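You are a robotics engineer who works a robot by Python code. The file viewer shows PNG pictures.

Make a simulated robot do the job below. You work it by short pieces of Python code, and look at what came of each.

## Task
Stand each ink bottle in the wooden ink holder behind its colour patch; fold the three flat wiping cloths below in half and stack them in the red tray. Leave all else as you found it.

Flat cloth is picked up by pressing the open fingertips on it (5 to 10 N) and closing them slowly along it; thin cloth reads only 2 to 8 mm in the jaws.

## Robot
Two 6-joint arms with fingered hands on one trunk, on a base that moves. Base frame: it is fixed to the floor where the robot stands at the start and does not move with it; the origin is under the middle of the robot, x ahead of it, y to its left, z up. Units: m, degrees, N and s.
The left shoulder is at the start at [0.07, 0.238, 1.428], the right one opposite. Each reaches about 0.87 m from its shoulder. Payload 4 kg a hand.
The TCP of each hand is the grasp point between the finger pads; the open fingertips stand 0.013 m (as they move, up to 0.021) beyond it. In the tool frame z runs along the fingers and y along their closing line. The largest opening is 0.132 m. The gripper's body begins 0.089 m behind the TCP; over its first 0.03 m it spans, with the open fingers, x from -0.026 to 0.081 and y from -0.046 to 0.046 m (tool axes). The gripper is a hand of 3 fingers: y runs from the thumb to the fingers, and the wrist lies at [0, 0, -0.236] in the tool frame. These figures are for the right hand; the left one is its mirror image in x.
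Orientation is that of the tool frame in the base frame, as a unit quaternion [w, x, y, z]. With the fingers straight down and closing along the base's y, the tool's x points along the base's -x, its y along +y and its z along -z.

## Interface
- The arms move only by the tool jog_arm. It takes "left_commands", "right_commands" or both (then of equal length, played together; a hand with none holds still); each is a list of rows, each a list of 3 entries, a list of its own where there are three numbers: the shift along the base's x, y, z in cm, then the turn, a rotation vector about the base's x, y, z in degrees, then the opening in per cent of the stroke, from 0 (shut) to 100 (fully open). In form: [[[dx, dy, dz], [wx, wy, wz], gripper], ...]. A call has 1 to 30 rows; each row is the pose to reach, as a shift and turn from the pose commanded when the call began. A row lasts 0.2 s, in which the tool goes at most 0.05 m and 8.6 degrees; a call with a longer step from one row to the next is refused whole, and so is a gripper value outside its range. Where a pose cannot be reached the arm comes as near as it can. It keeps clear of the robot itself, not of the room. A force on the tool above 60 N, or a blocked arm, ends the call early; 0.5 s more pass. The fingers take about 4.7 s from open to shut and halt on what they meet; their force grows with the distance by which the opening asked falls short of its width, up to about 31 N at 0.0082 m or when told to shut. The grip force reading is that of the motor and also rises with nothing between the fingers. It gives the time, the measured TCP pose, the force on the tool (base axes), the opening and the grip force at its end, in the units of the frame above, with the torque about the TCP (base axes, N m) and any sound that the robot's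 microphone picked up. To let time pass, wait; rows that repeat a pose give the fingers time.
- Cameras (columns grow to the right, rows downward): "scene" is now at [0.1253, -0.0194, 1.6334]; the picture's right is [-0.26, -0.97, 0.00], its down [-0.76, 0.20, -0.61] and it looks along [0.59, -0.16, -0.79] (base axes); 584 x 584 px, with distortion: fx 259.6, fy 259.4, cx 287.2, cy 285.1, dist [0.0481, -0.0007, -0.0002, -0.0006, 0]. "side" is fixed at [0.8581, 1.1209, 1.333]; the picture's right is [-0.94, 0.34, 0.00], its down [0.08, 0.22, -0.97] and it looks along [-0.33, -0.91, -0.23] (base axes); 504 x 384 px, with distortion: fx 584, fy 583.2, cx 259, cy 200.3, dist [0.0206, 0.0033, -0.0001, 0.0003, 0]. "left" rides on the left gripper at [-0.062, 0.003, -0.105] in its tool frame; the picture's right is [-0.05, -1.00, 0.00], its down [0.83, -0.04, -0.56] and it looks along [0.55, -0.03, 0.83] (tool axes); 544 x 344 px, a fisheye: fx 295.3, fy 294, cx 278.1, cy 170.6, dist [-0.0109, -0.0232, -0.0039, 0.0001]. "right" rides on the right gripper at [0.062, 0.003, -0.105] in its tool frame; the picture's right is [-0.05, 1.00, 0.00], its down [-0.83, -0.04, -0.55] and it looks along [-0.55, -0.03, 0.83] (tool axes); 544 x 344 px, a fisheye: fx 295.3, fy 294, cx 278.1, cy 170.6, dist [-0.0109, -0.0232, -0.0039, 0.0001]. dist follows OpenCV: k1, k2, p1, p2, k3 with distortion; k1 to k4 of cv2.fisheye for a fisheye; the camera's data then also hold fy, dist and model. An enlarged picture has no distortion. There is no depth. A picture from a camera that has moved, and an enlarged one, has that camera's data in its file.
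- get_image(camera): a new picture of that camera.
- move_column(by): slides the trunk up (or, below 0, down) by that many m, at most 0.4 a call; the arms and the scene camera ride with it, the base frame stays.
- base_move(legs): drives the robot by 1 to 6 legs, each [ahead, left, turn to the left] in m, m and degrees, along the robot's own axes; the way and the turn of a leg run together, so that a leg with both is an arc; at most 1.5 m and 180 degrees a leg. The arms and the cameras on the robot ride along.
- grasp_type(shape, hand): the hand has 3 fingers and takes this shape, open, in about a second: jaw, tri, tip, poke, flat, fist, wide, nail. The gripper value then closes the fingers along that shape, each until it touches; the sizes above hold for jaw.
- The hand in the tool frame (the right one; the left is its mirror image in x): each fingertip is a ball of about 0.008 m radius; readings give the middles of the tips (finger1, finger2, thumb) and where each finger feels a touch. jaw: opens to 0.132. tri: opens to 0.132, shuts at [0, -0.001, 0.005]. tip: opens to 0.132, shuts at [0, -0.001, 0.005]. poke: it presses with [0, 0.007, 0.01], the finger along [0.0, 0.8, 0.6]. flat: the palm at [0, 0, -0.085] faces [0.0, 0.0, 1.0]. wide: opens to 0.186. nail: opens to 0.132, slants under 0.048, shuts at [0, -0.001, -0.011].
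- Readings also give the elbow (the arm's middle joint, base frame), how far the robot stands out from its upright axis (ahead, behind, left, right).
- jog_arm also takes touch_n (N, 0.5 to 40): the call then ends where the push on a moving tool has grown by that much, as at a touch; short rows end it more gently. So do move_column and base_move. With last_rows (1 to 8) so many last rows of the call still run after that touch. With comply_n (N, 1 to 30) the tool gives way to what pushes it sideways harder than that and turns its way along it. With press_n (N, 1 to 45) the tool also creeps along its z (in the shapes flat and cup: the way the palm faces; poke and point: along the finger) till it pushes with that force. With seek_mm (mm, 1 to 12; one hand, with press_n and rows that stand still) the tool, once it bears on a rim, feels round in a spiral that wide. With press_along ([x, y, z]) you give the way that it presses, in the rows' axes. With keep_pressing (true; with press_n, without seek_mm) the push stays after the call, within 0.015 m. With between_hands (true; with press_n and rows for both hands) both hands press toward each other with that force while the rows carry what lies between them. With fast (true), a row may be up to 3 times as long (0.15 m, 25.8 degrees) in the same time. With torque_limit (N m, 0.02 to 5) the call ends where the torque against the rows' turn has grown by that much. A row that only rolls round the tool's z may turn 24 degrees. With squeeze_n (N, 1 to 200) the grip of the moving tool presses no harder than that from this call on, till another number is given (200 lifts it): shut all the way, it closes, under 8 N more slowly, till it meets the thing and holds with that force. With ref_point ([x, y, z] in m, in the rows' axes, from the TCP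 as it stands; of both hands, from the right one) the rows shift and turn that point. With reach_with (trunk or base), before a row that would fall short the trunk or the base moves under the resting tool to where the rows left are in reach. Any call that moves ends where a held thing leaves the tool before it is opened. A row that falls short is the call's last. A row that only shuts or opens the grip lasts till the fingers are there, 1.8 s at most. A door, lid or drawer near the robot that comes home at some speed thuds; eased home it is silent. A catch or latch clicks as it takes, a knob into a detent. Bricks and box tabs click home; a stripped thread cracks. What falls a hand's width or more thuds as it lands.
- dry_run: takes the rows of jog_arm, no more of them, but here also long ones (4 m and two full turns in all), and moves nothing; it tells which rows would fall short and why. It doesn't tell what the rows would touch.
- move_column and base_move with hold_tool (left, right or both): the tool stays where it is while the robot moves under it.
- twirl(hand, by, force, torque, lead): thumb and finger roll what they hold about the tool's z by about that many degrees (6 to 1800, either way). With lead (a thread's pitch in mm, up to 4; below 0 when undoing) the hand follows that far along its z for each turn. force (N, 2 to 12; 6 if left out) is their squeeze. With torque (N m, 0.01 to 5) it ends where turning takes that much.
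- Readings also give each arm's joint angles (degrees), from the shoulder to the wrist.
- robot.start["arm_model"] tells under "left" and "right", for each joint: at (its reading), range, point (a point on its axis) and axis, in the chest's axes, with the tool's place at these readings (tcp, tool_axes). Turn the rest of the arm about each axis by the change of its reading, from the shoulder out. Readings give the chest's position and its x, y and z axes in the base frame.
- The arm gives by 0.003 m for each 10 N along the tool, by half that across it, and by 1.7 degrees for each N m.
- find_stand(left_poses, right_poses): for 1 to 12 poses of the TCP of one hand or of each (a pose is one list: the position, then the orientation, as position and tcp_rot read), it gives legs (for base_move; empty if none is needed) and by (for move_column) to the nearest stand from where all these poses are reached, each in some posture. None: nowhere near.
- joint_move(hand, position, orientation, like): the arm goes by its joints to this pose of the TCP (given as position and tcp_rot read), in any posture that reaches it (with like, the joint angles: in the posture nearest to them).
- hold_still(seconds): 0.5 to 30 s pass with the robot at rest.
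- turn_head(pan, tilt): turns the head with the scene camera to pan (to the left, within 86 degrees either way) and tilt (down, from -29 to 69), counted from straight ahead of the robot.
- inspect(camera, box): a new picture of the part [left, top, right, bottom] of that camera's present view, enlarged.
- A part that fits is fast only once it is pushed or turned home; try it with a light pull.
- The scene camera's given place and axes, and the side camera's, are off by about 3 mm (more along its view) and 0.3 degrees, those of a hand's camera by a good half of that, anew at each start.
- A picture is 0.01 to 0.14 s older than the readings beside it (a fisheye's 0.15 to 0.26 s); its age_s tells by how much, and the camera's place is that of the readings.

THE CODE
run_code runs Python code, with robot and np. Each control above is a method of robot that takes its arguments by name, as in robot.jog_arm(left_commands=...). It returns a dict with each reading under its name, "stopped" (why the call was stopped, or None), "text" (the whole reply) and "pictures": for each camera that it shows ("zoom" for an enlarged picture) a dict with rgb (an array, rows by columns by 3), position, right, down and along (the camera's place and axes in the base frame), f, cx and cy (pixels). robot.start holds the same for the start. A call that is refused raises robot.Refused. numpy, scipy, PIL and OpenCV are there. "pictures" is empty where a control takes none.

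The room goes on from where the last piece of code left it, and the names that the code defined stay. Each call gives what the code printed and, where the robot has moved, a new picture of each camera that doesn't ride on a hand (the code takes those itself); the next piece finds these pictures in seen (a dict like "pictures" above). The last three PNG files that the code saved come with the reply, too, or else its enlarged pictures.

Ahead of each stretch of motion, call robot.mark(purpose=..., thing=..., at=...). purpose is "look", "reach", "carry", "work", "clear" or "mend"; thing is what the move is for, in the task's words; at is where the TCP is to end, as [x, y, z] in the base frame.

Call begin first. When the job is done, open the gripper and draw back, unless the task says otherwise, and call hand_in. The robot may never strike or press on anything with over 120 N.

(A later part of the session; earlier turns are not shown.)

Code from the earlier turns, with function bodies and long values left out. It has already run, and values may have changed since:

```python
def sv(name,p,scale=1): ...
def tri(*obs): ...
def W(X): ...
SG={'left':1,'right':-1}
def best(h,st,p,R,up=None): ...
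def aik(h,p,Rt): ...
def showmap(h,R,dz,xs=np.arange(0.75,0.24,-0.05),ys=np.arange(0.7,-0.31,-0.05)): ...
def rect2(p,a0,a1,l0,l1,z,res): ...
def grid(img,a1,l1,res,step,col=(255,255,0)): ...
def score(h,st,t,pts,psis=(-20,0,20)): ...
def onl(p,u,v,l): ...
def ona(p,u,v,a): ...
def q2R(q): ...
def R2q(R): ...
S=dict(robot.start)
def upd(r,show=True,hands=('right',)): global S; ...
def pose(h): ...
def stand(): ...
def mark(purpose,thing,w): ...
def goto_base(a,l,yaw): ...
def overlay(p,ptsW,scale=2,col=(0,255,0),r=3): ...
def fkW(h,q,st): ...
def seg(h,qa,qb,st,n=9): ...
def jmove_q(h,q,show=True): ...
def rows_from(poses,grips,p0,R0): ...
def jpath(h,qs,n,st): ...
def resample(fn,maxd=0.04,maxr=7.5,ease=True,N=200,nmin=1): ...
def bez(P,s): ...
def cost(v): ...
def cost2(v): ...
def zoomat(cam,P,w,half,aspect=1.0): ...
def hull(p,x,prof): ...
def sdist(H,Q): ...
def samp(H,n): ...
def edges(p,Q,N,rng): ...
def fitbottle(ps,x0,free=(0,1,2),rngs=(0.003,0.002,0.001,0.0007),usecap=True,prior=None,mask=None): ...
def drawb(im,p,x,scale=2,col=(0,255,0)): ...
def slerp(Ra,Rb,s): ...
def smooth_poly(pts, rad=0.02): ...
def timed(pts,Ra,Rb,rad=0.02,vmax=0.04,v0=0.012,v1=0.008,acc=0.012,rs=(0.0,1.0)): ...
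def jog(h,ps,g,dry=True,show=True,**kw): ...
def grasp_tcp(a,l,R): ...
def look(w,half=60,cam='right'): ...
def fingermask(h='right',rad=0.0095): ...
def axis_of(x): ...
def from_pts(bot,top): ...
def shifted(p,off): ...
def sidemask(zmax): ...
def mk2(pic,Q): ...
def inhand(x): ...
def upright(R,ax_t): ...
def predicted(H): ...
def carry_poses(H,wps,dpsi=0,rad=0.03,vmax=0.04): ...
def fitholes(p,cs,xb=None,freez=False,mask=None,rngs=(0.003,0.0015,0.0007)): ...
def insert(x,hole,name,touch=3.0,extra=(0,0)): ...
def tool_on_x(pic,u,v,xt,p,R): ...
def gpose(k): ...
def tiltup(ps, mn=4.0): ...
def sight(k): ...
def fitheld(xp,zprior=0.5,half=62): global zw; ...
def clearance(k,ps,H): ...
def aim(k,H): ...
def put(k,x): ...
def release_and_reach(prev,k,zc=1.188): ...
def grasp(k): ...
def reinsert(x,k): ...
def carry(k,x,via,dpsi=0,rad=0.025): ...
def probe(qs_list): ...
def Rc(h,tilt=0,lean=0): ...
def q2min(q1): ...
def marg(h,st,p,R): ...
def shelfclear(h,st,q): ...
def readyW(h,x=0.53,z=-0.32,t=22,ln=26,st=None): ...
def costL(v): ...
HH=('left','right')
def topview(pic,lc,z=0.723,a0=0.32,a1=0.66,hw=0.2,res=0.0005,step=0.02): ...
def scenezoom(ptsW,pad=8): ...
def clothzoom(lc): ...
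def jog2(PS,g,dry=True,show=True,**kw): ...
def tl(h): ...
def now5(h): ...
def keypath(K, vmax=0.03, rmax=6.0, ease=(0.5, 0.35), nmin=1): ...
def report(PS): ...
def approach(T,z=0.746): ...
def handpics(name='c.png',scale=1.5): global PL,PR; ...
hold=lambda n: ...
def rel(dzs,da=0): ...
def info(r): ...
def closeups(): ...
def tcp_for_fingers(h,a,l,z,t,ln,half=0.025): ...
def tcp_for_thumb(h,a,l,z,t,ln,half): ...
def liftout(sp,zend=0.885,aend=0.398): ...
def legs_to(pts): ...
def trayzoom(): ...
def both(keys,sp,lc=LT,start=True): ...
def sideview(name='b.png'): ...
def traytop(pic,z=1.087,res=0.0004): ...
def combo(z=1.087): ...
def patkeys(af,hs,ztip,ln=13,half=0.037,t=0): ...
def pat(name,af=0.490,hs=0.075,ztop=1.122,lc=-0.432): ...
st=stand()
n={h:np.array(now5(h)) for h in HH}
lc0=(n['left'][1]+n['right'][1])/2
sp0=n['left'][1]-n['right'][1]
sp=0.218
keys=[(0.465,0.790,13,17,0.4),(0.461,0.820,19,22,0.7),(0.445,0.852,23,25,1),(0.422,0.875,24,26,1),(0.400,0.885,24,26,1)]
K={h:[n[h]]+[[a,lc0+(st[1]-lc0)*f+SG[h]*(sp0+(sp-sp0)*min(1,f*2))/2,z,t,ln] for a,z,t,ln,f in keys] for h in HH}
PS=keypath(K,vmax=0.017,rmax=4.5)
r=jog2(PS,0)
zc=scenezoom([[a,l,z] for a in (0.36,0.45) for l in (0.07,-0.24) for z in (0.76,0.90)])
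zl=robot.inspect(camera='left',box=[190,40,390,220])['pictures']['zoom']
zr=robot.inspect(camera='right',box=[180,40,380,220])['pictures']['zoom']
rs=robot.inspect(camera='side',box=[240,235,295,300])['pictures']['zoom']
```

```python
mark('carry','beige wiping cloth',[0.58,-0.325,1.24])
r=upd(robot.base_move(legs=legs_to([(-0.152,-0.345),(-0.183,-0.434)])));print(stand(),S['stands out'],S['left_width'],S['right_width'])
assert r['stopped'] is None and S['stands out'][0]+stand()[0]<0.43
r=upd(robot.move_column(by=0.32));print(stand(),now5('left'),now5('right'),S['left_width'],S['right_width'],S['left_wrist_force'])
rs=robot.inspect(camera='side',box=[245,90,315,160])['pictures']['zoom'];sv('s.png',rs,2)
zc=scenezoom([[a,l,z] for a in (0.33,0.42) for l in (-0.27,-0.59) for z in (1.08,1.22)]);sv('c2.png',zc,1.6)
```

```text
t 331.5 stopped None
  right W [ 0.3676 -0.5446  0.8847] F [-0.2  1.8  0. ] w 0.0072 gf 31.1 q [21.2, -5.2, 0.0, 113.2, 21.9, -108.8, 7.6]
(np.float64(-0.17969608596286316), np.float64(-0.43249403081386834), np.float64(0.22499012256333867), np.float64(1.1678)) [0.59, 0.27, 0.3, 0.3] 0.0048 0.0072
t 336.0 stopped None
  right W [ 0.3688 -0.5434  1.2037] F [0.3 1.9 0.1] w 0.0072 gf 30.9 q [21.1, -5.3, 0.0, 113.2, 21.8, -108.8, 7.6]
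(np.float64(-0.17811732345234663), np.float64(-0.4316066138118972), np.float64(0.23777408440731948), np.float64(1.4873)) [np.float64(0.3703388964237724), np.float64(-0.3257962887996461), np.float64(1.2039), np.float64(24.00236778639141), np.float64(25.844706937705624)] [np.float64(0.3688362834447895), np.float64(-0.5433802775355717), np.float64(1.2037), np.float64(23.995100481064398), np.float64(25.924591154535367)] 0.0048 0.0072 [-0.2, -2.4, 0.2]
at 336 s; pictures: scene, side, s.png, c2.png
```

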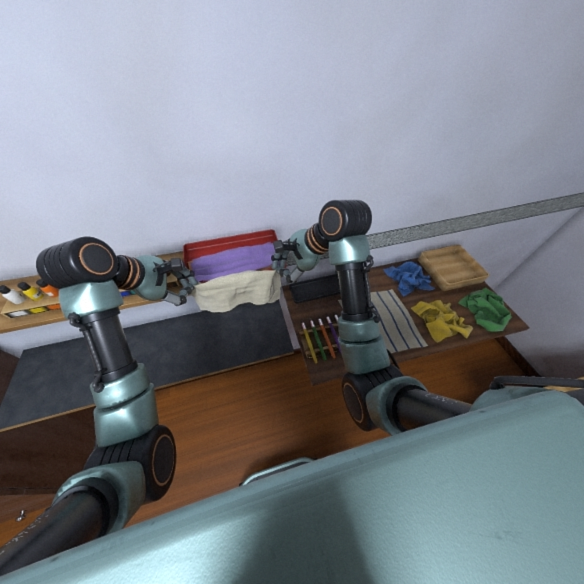

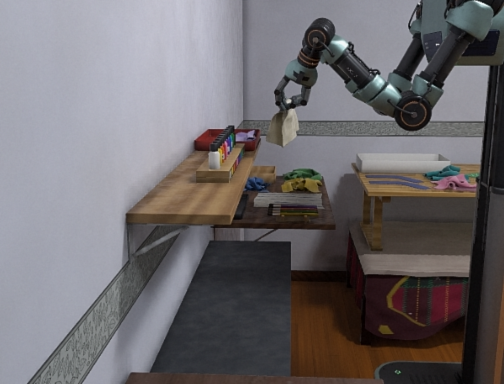

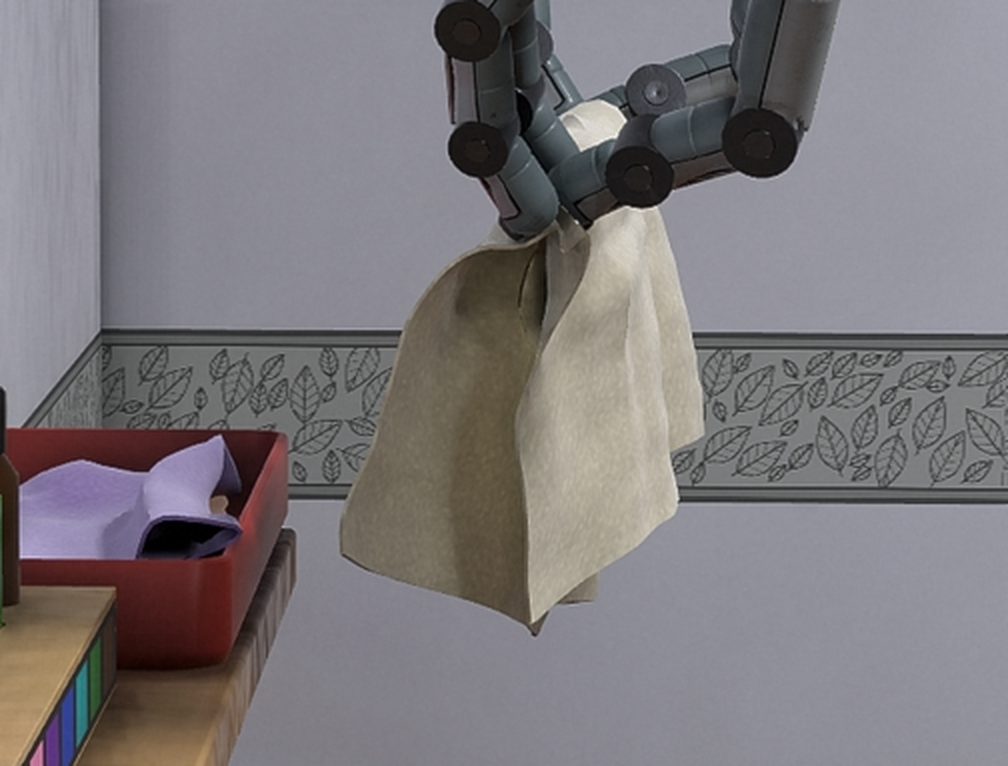

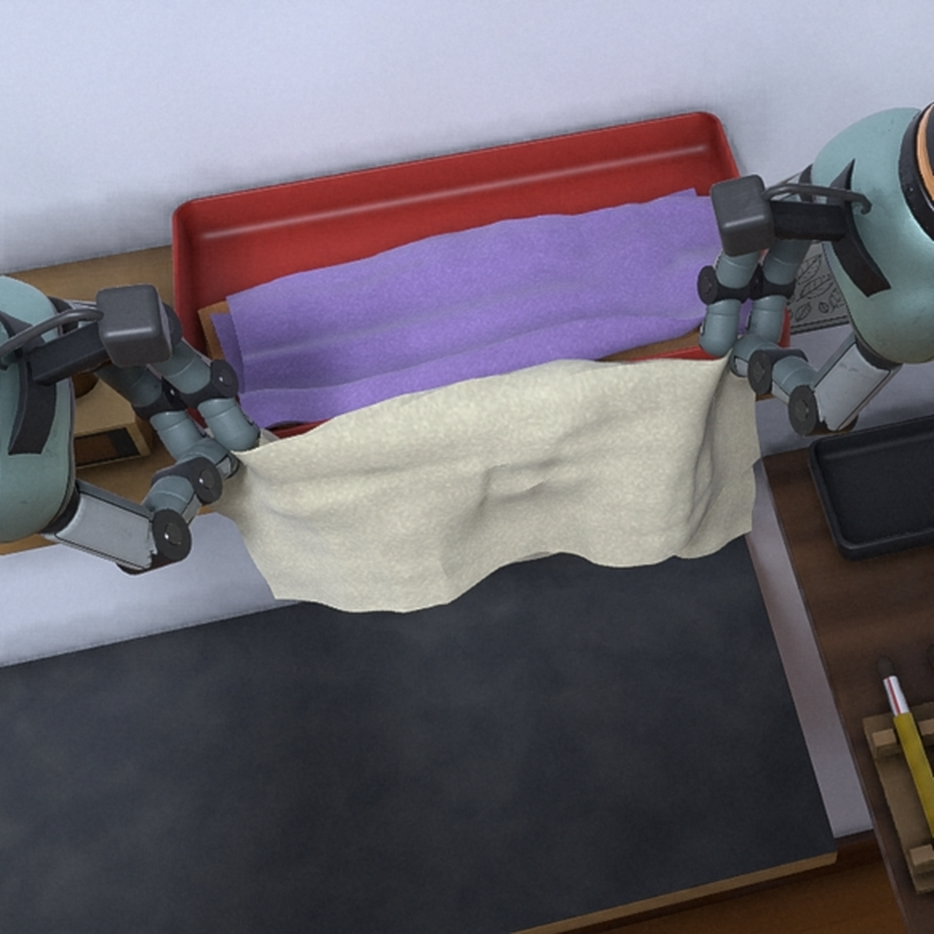

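```python
PS=keypath(both([(0.405,1.246,27,22),(0.495,1.258,31,11),(0.580,1.244,38,0)],0.217,lc=-0.436),vmax=0.026,rmax=5);report(PS)
mark('carry','beige wiping cloth',PS['left'][-1][0])
r=jog2(PS,0);info(r)
SZ=robot.inspect(camera='side',box=[180,70,270,160])['pictures']['zoom'];sv('s.png',SZ,2)
ZC=scenezoom([[a,l,z] for a in (0.52,0.63) for l in (-0.27,-0.60) for z in (1.08,1.26)]);sv('c2.png',ZC,1.6)
handpics('h.png')
```

```text
left margin [4, 3, 2, 1, 1, 1, 1, 2, 2, 2, 3] shelf mm [117, 128, 131, 131, 133, 135, 135, 133, 128, 124, 121]
right margin [5, 4, 5, 6, 6, 5, 5, 5, 5, 5, 5] shelf mm [118, 128, 131, 131, 133, 135, 135, 133, 128, 124, 121]
t 339.2 stopped None
  left W [ 0.5799 -0.3277  1.2452] F [ 0.3 -1.6  0.5] w 0.0048 gf 31.2 q [49.7, -16.9, 0.0, 67.7, -16.5, -80.1, 6.3]
  right W [ 0.5795 -0.5445  1.2446] F [0.  1.5 0.3] w 0.0067 gf 31.1 q [48.7, -15.5, 0.0, 69.6, -15.8, -80.6, 5.5]
    left err mm [-0.1 -0.2  1.2] deg [-0.   0.1 -0. ] rows 11
    right err mm [-0.5  0.   0.6] deg [-0.2 -0.2 -0. ] rows 11
['left_fingertips: [[-0.0119, 0.0055, 0.0032], [0.0122, 0.0075, 0.0041], [0.0, -0.0024, 0.0]]', 'right_fingertips: [[0.0125, 0.0074, 0.0033], [-0.0123, 0.0089, 0.0033], [0.0003, -0.0028, -0.0018]]']
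at 340 s; pictures: scene, side, s.png, c2.png, h.png
```

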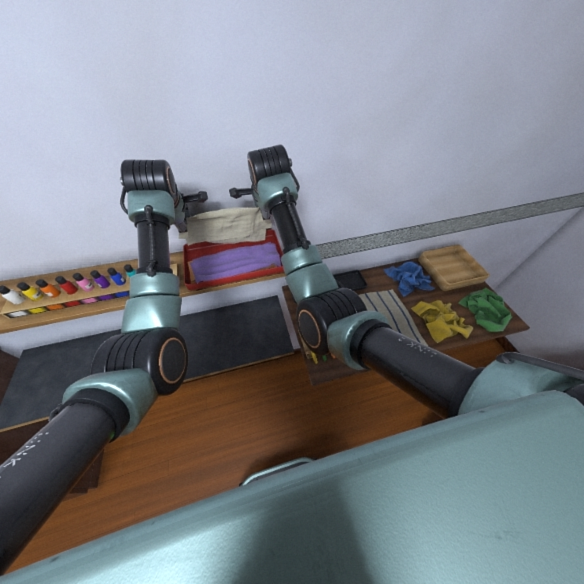

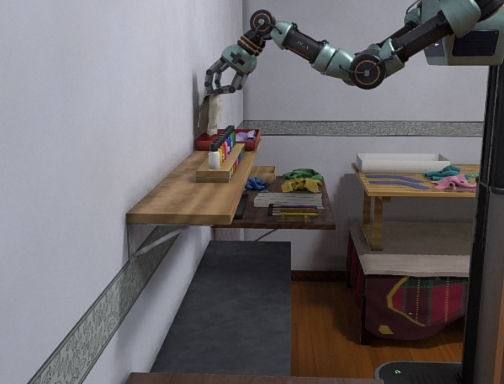

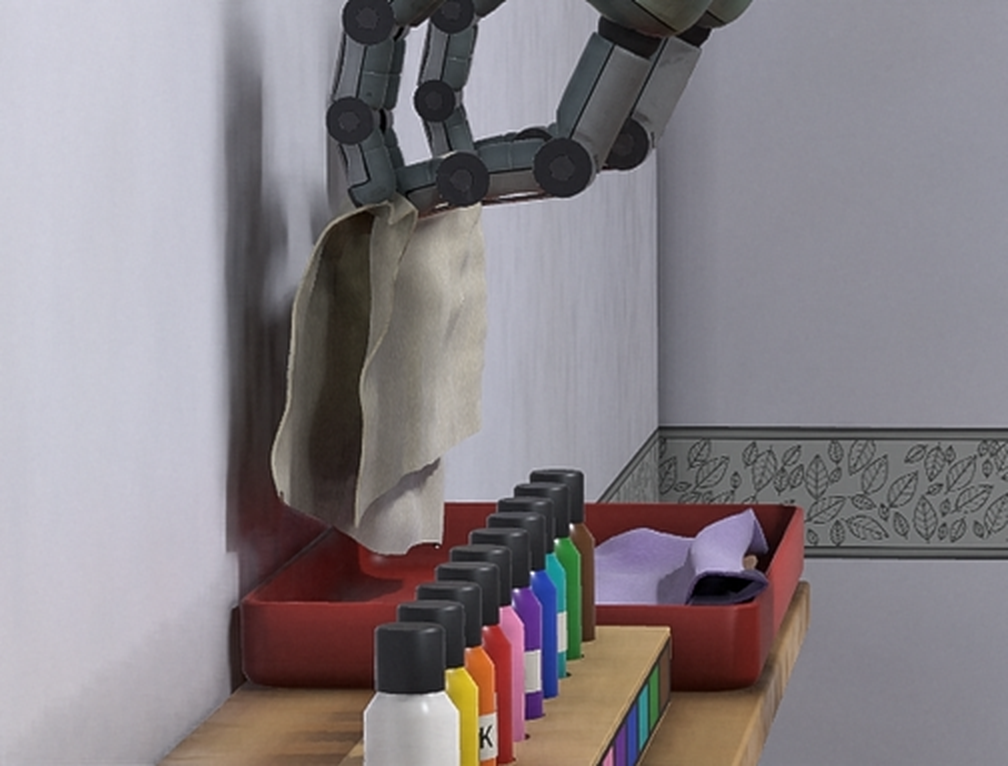

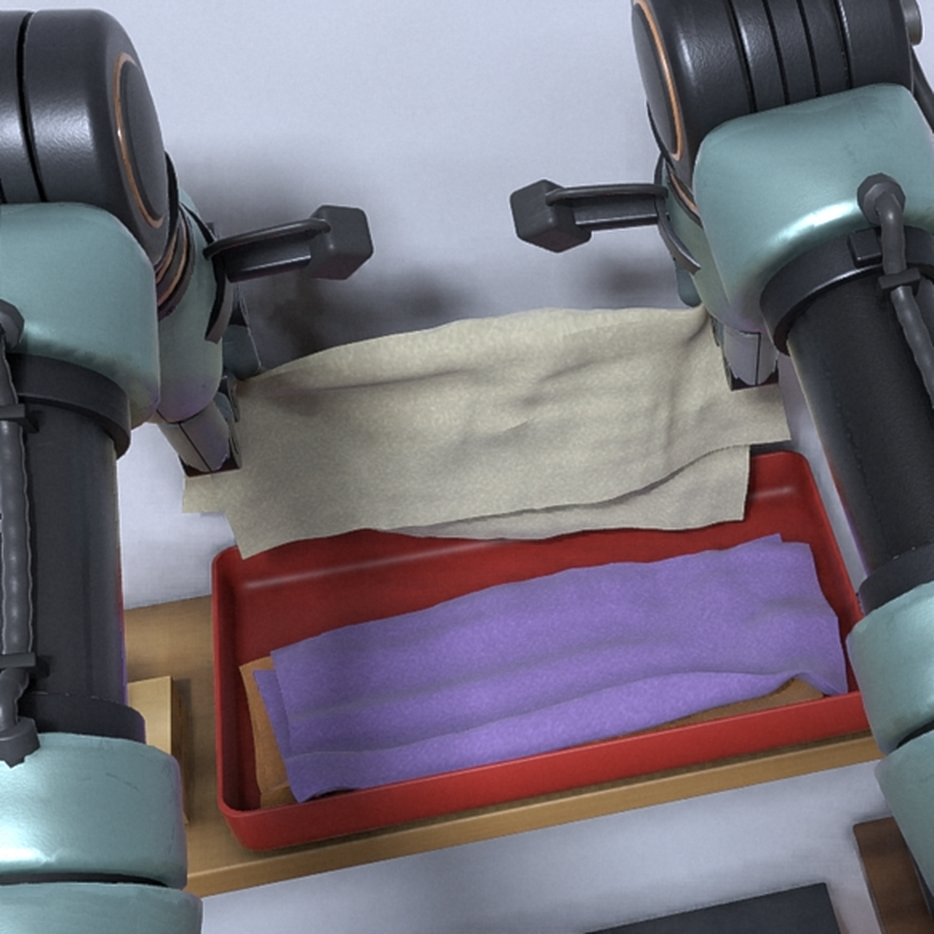

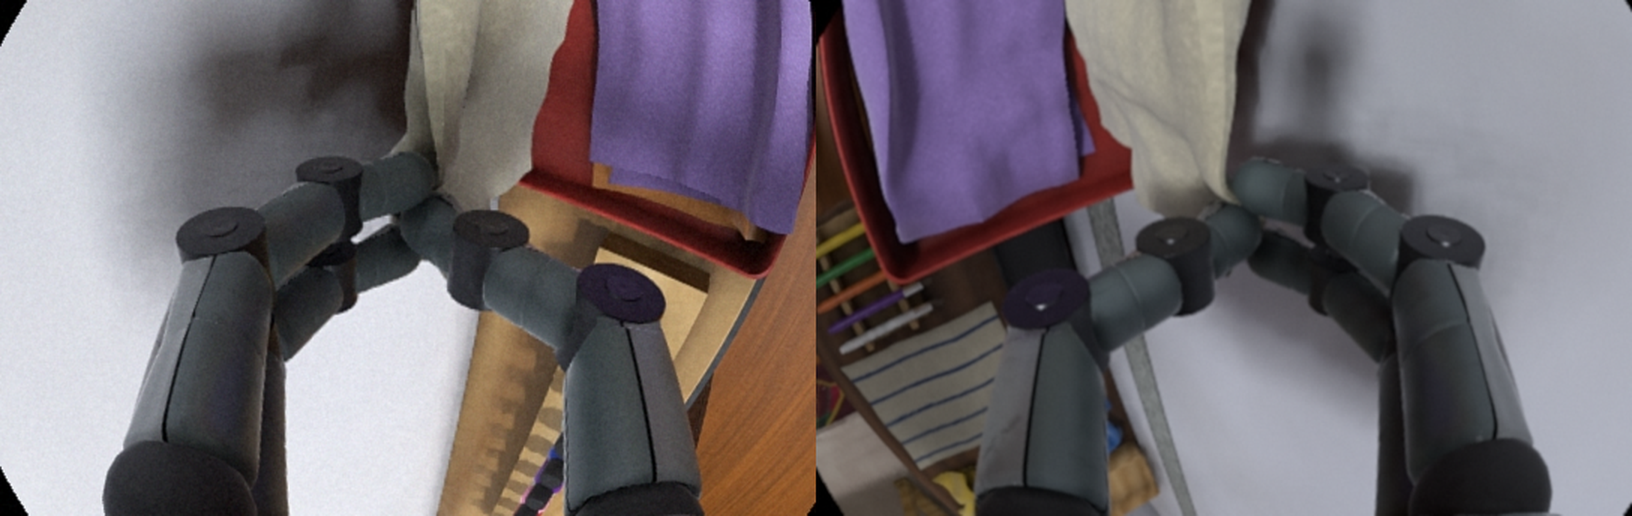

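```python
for nm,s,c in [('L lower',(357,538),(243,558)),('L top',(277,490),(183,512)),('R lower',(480,430),(790,440)),('R top',(440,543),(745,520))]:
    X,e=tri((SZ,s[0]/2,s[1]/2),(ZC,c[0]/1.6,c[1]/1.6));print(nm,W(X).round(4),e)
print(now5('left'),now5('right'))
```

```text
L lower [ 0.5911 -0.3063  1.1327] [0.0012, 0.0012]
L top [ 0.6132 -0.284   1.1497] [0.0008, 0.0008]
R lower [ 0.5829 -0.5691  1.1476] [0.0065, 0.0065]
R top [ 0.5923 -0.5446  1.1017] [0.0004, 0.0004]
[np.float64(0.5799250515990347), np.float64(-0.3276519716526317), np.float64(1.2452), np.float64(37.89488814431459), np.float64(0.04058459538666008)] [np.float64(0.5795018755909932), np.float64(-0.5444518584654855), np.float64(1.2446), np.float64(38.19716954369377), np.float64(-0.19916800148928127)]
at 340 s; pictures: none, as the robot has not moved
```

```python
ks=[(0.594,0.597,1.243,38,2),(0.598,0.602,1.228,38,3),(0.598,0.598,1.212,38,3),(0.594,0.588,1.197,37,4),(0.585,0.574,1.184,36,5),(0.567,0.554,1.168,33,6),(0.542,0.529,1.151,28,8),(0.518,0.506,1.139,23,10),(0.501,0.490,1.133,19,12)]
K={'left':[now5('left')]+[[k[0],-0.442+0.108,k[2],k[3],k[4]] for k in ks],'right':[now5('right')]+[[k[1],-0.442-0.108,k[2],k[3],k[4]] for k in ks]}
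PS=keypath(K,vmax=0.011,rmax=4);report(PS)
mark('carry','beige wiping cloth',PS['left'][-1][0])
r=jog2(PS,0);info(r)
SZ=robot.inspect(camera='side',box=[185,95,275,165])['pictures']['zoom'];sv('s.png',SZ,2)
handpics('h.png')
ZC=trayzoom();sv('c2.png',np.hstack([traytop(ZC,1.088),combo(1.088)]),1.0)
```

```text
left margin [4, 6, 7, 7, 7, 7, 7, 7, 7, 6, 6, 5, 6, 6, 6, 6, 7, 7, 8] shelf mm [122, 121, 114, 102, 91, 82, 73, 66, 59, 52, 46, 39, 33, 28, 22, 18, 14, 11, 10]
right margin [7, 10, 11, 11, 11, 11, 11, 10, 9, 8, 8, 8, 8, 8, 9, 9, 10, 11, 11] shelf mm [122, 120, 114, 102, 92, 82, 74, 66, 59, 52, 46, 39, 33, 28, 23, 18, 14, 11, 10]
t 344.1 stopped None
  left W [ 0.5006 -0.3337  1.1327] F [ 1.  -1.8  0.3] w 0.0046 gf 30.3 q [41.2, -11.6, 0.0, 68.9, 1.4, -90.5, 3.9]
  right W [ 0.4898 -0.5502  1.1329] F [ 0.2  1.7 -0.2] w 0.0067 gf 31.1 q [38.5, -8.9, 0.0, 74.3, 3.6, -93.2, 3.4]
    left err mm [-0.4  0.3 -0.3] deg [ 0.1 -0.1 -0.3] rows 19
    right err mm [-0.2 -0.2 -0.1] deg [ 0.1  0.1 -0.1] rows 19
['left_fingertips: [[-0.0119, 0.0055, 0.0032], [0.0122, 0.0075, 0.0041], [0.0, -0.0024, 0.0]]', 'right_fingertips: [[0.0125, 0.0074, 0.0033], [-0.0123, 0.0089, 0.0033], [-0.0005, -0.0027, 0.0005]]']
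at 344 s; pictures: scene, side, s.png, h.png, c2.png
```

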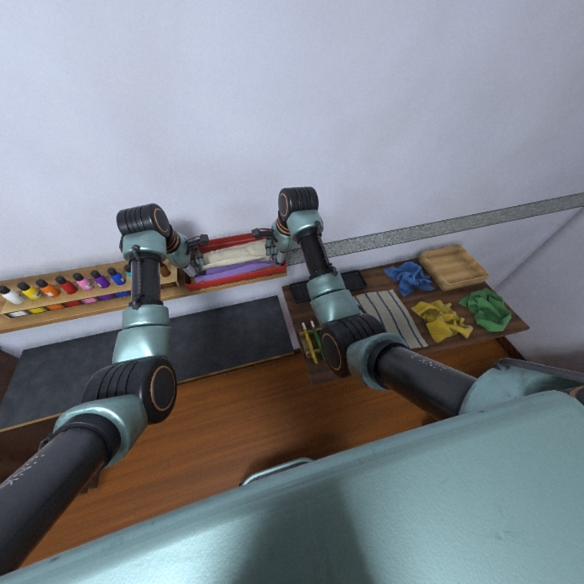

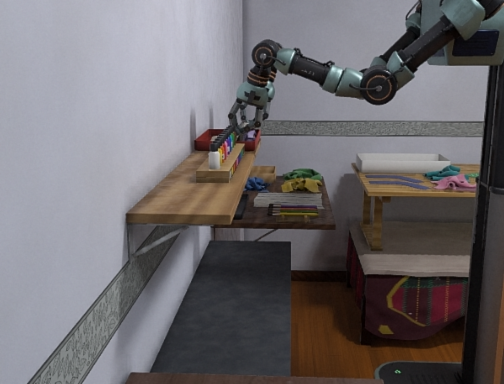

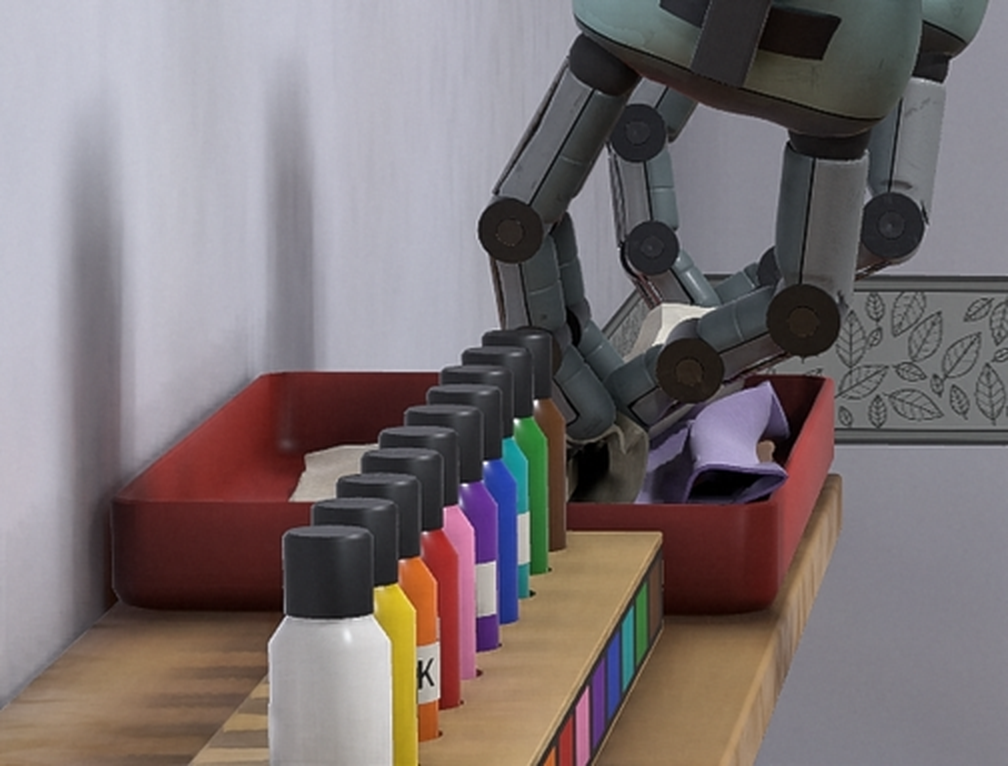

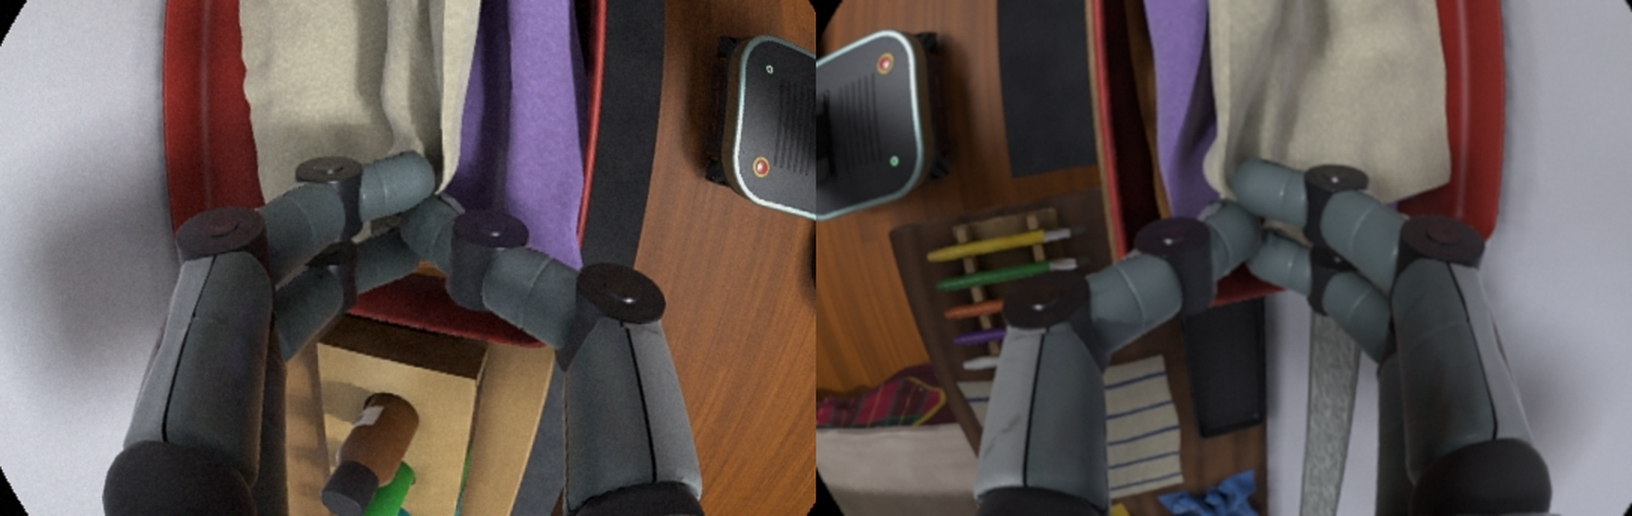

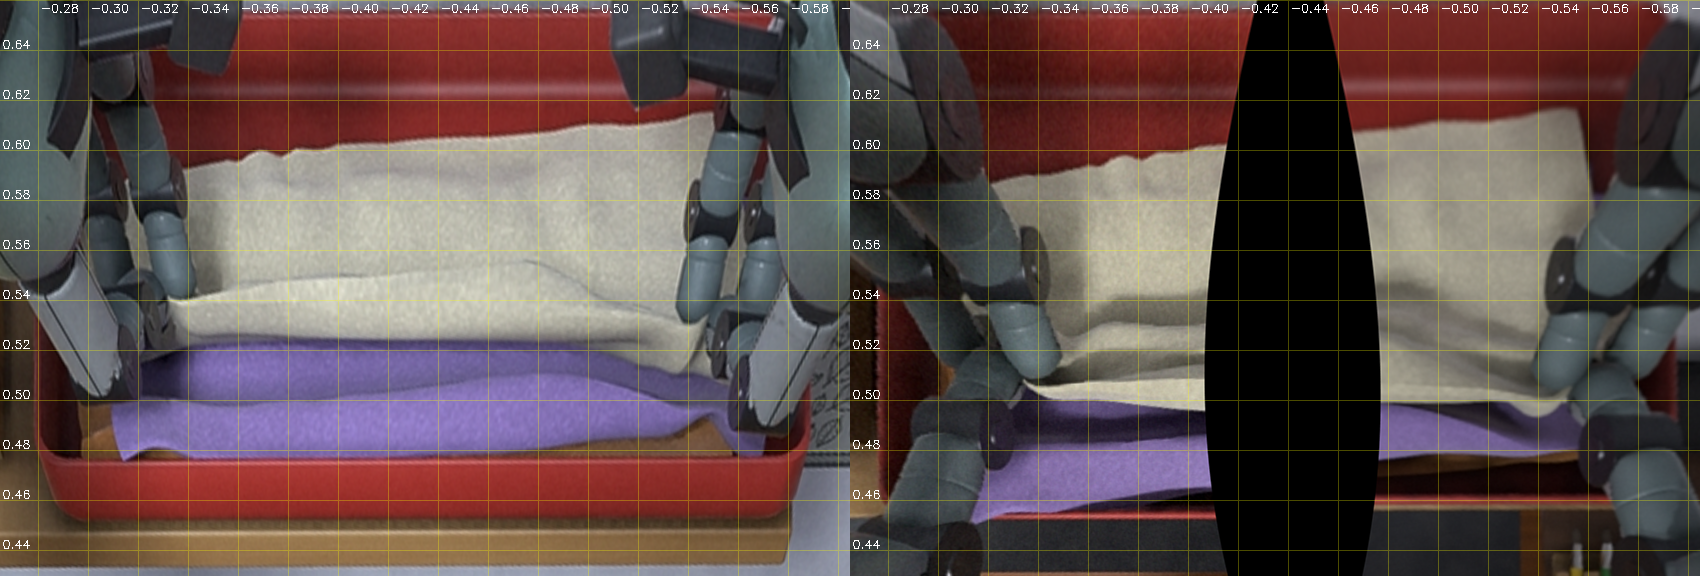

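```python
PS={}
for h in HH:
    p,R=pose(h);PS[h]=[(p+[-0.001*(i+1),0,0.0004*(i+1)],R) for i in range(4)]
K={h:[[*PS[h][-1][0],*now5(h)[3:]],[PS[h][-1][0][0]-0.006,PS[h][-1][0][1],1.150,19,14],[PS[h][-1][0][0]-0.012,PS[h][-1][0][1]+SG[h]*0.004,1.172,19,16]] for h in HH}
P2=keypath(K,vmax=0.011,rmax=4)
for h in HH: PS[h]+=P2[h]
report(PS)
mark('clear','beige wiping cloth',PS['left'][-1][0])
r=jog2(PS,[7,11,14,15]+[15]*len(P2['left']));info(r)
SZ=robot.inspect(camera='side',box=[190,105,270,160])['pictures']['zoom'];sv('s.png',SZ,2)
handpics('h.png')
ZC=trayzoom();sv('c2.png',np.hstack([traytop(ZC,1.088),combo(1.088)]),1.0)
```

```text
left margin [8, 7, 7, 7, 7, 8, 9, 10, 10] shelf mm [10, 10, 11, 11, 16, 27, 37, 45, 49]
right margin [11, 11, 11, 11, 11, 12, 13, 14, 15] shelf mm [10, 11, 11, 11, 16, 27, 37, 45, 49]
t 346.2 stopped None
  left W [ 0.4847 -0.3301  1.1723] F [ 0.7 -0.8  0. ] w 0.0202 gf 0.0 q [40.3, -10.3, 0.0, 77.8, 6.2, -98.0, 4.7]
  right W [ 0.4739 -0.5544  1.1722] F [ 0.2  0.1 -0.1] w 0.0197 gf 0.1 q [38.2, -6.9, 0.0, 82.1, 9.5, -100.5, 4.1]
    left err mm [ 0.1 -0.3  0.3] deg [ 0.1 -0.1  0.5] rows 9
    right err mm [ 0.1 -0.2  0.2] deg [-0.1  0.2  0.1] rows 9
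['left_fingertips: [[-0.0118, 0.0185, 0.0054], [0.0119, 0.0175, 0.0048], [-0.0002, -0.019, 0.0038]]', 'right_fingertips: [[0.0123, 0.0179, 0.0052], [-0.013, 0.0177, 0.0055], [-0.0005, -0.019, 0.0047]]']
at 346 s; pictures: scene, side, s.png, h.png, c2.png
```

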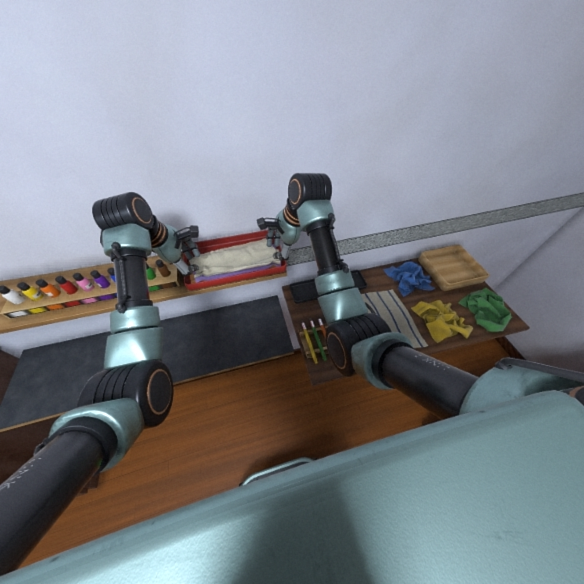

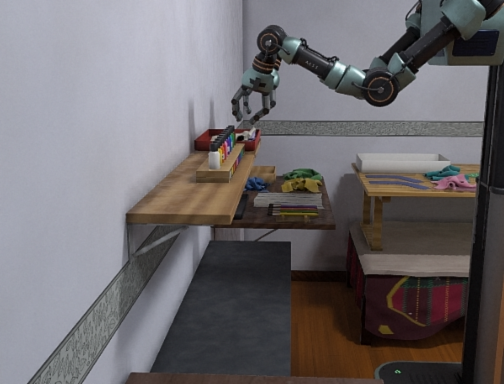

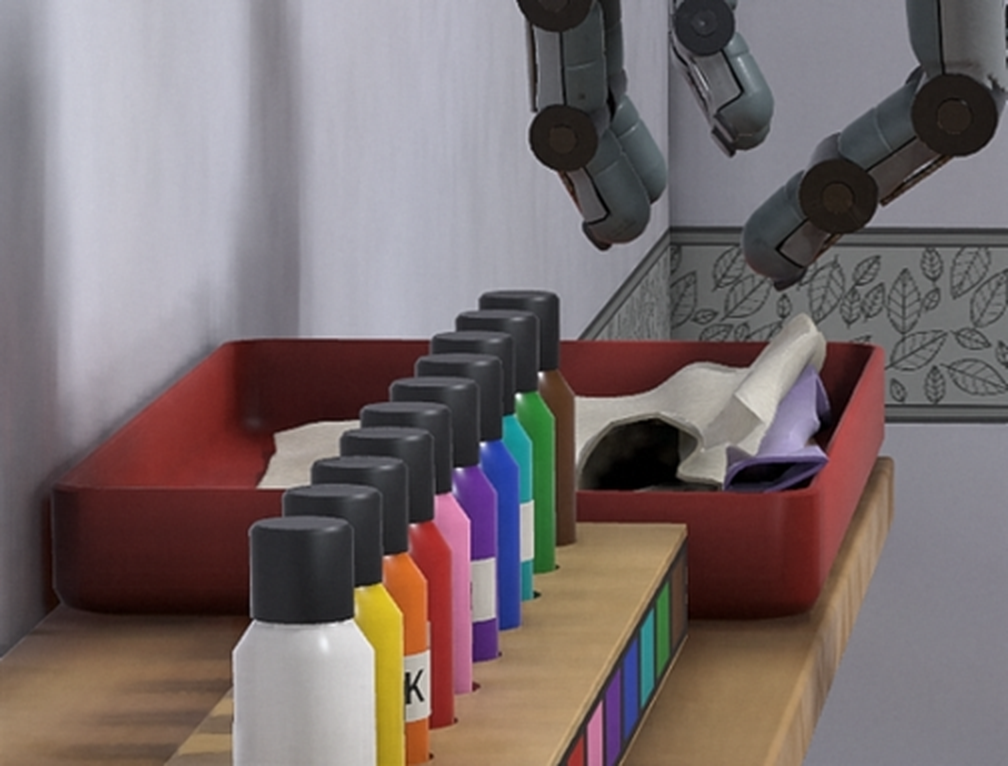

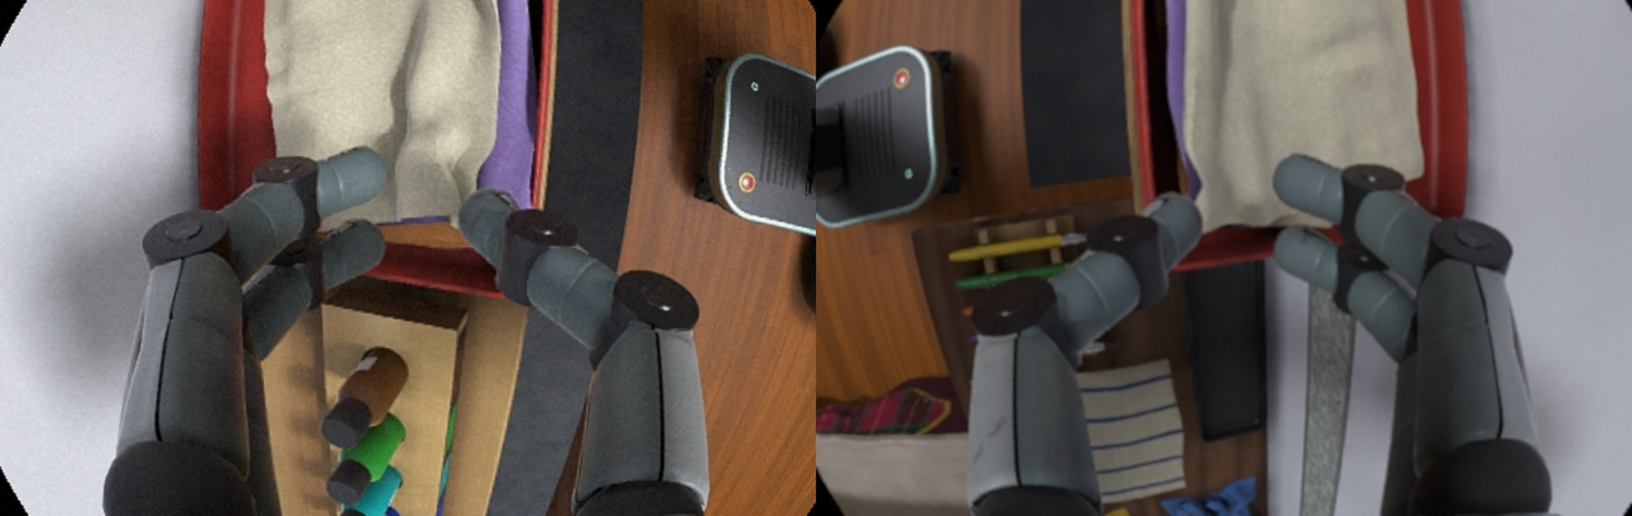

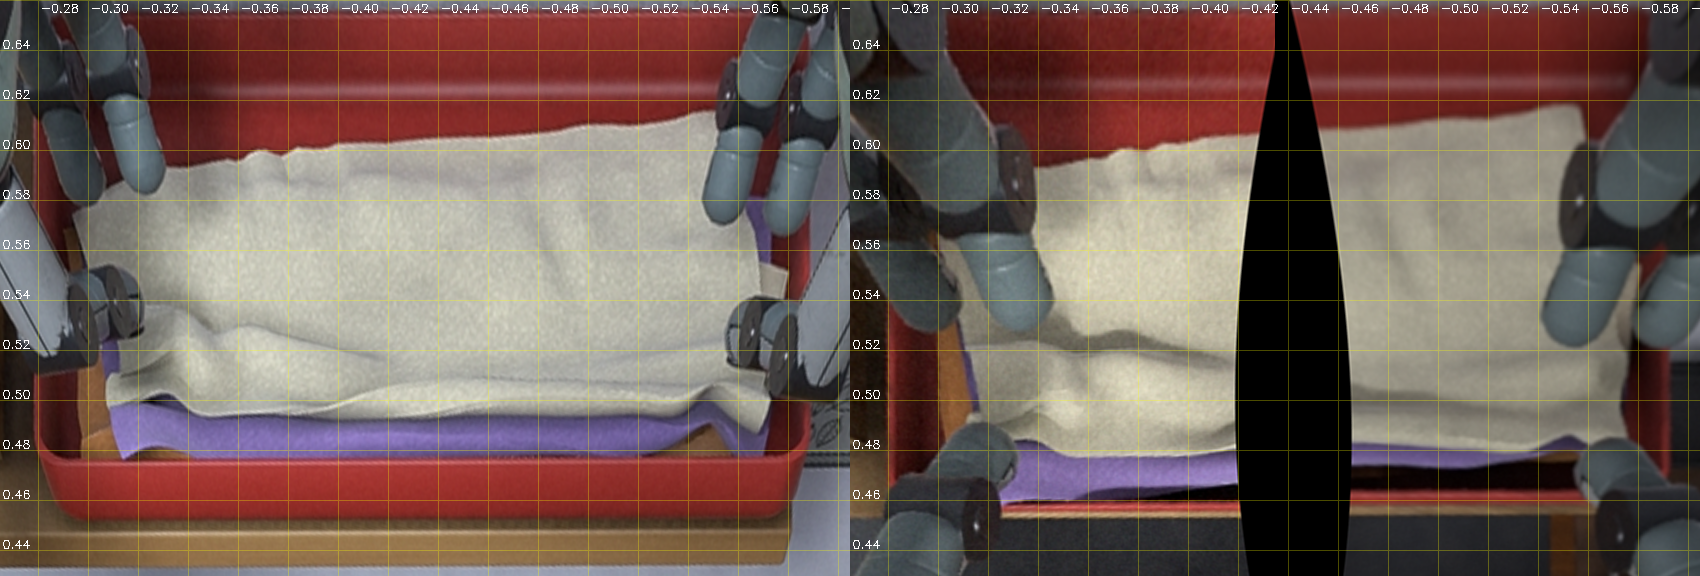

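```python
z2=scenezoom([[a,l,1.095] for a in (0.46,0.62) for l in (-0.28,-0.40)]);z3=scenezoom([[a,l,1.095] for a in (0.46,0.62) for l in (-0.48,-0.59)])
sv('tz.png',np.hstack([z2['rgb'],z3['rgb']]),1.4)
zl=robot.inspect(camera='left',box=[140,30,370,200])['pictures']['zoom']
zr=robot.inspect(camera='right',box=[210,30,440,200])['pictures']['zoom']
sv('hz.png',np.hstack([zl['rgb'],zr['rgb']]),1.5)
s2=robot.inspect(camera='side',box=[228,120,264,148])['pictures']['zoom'];sv('s.png',s2,2.2)
```

```text
at 346 s; pictures: tz.png, hz.png, s.png
```

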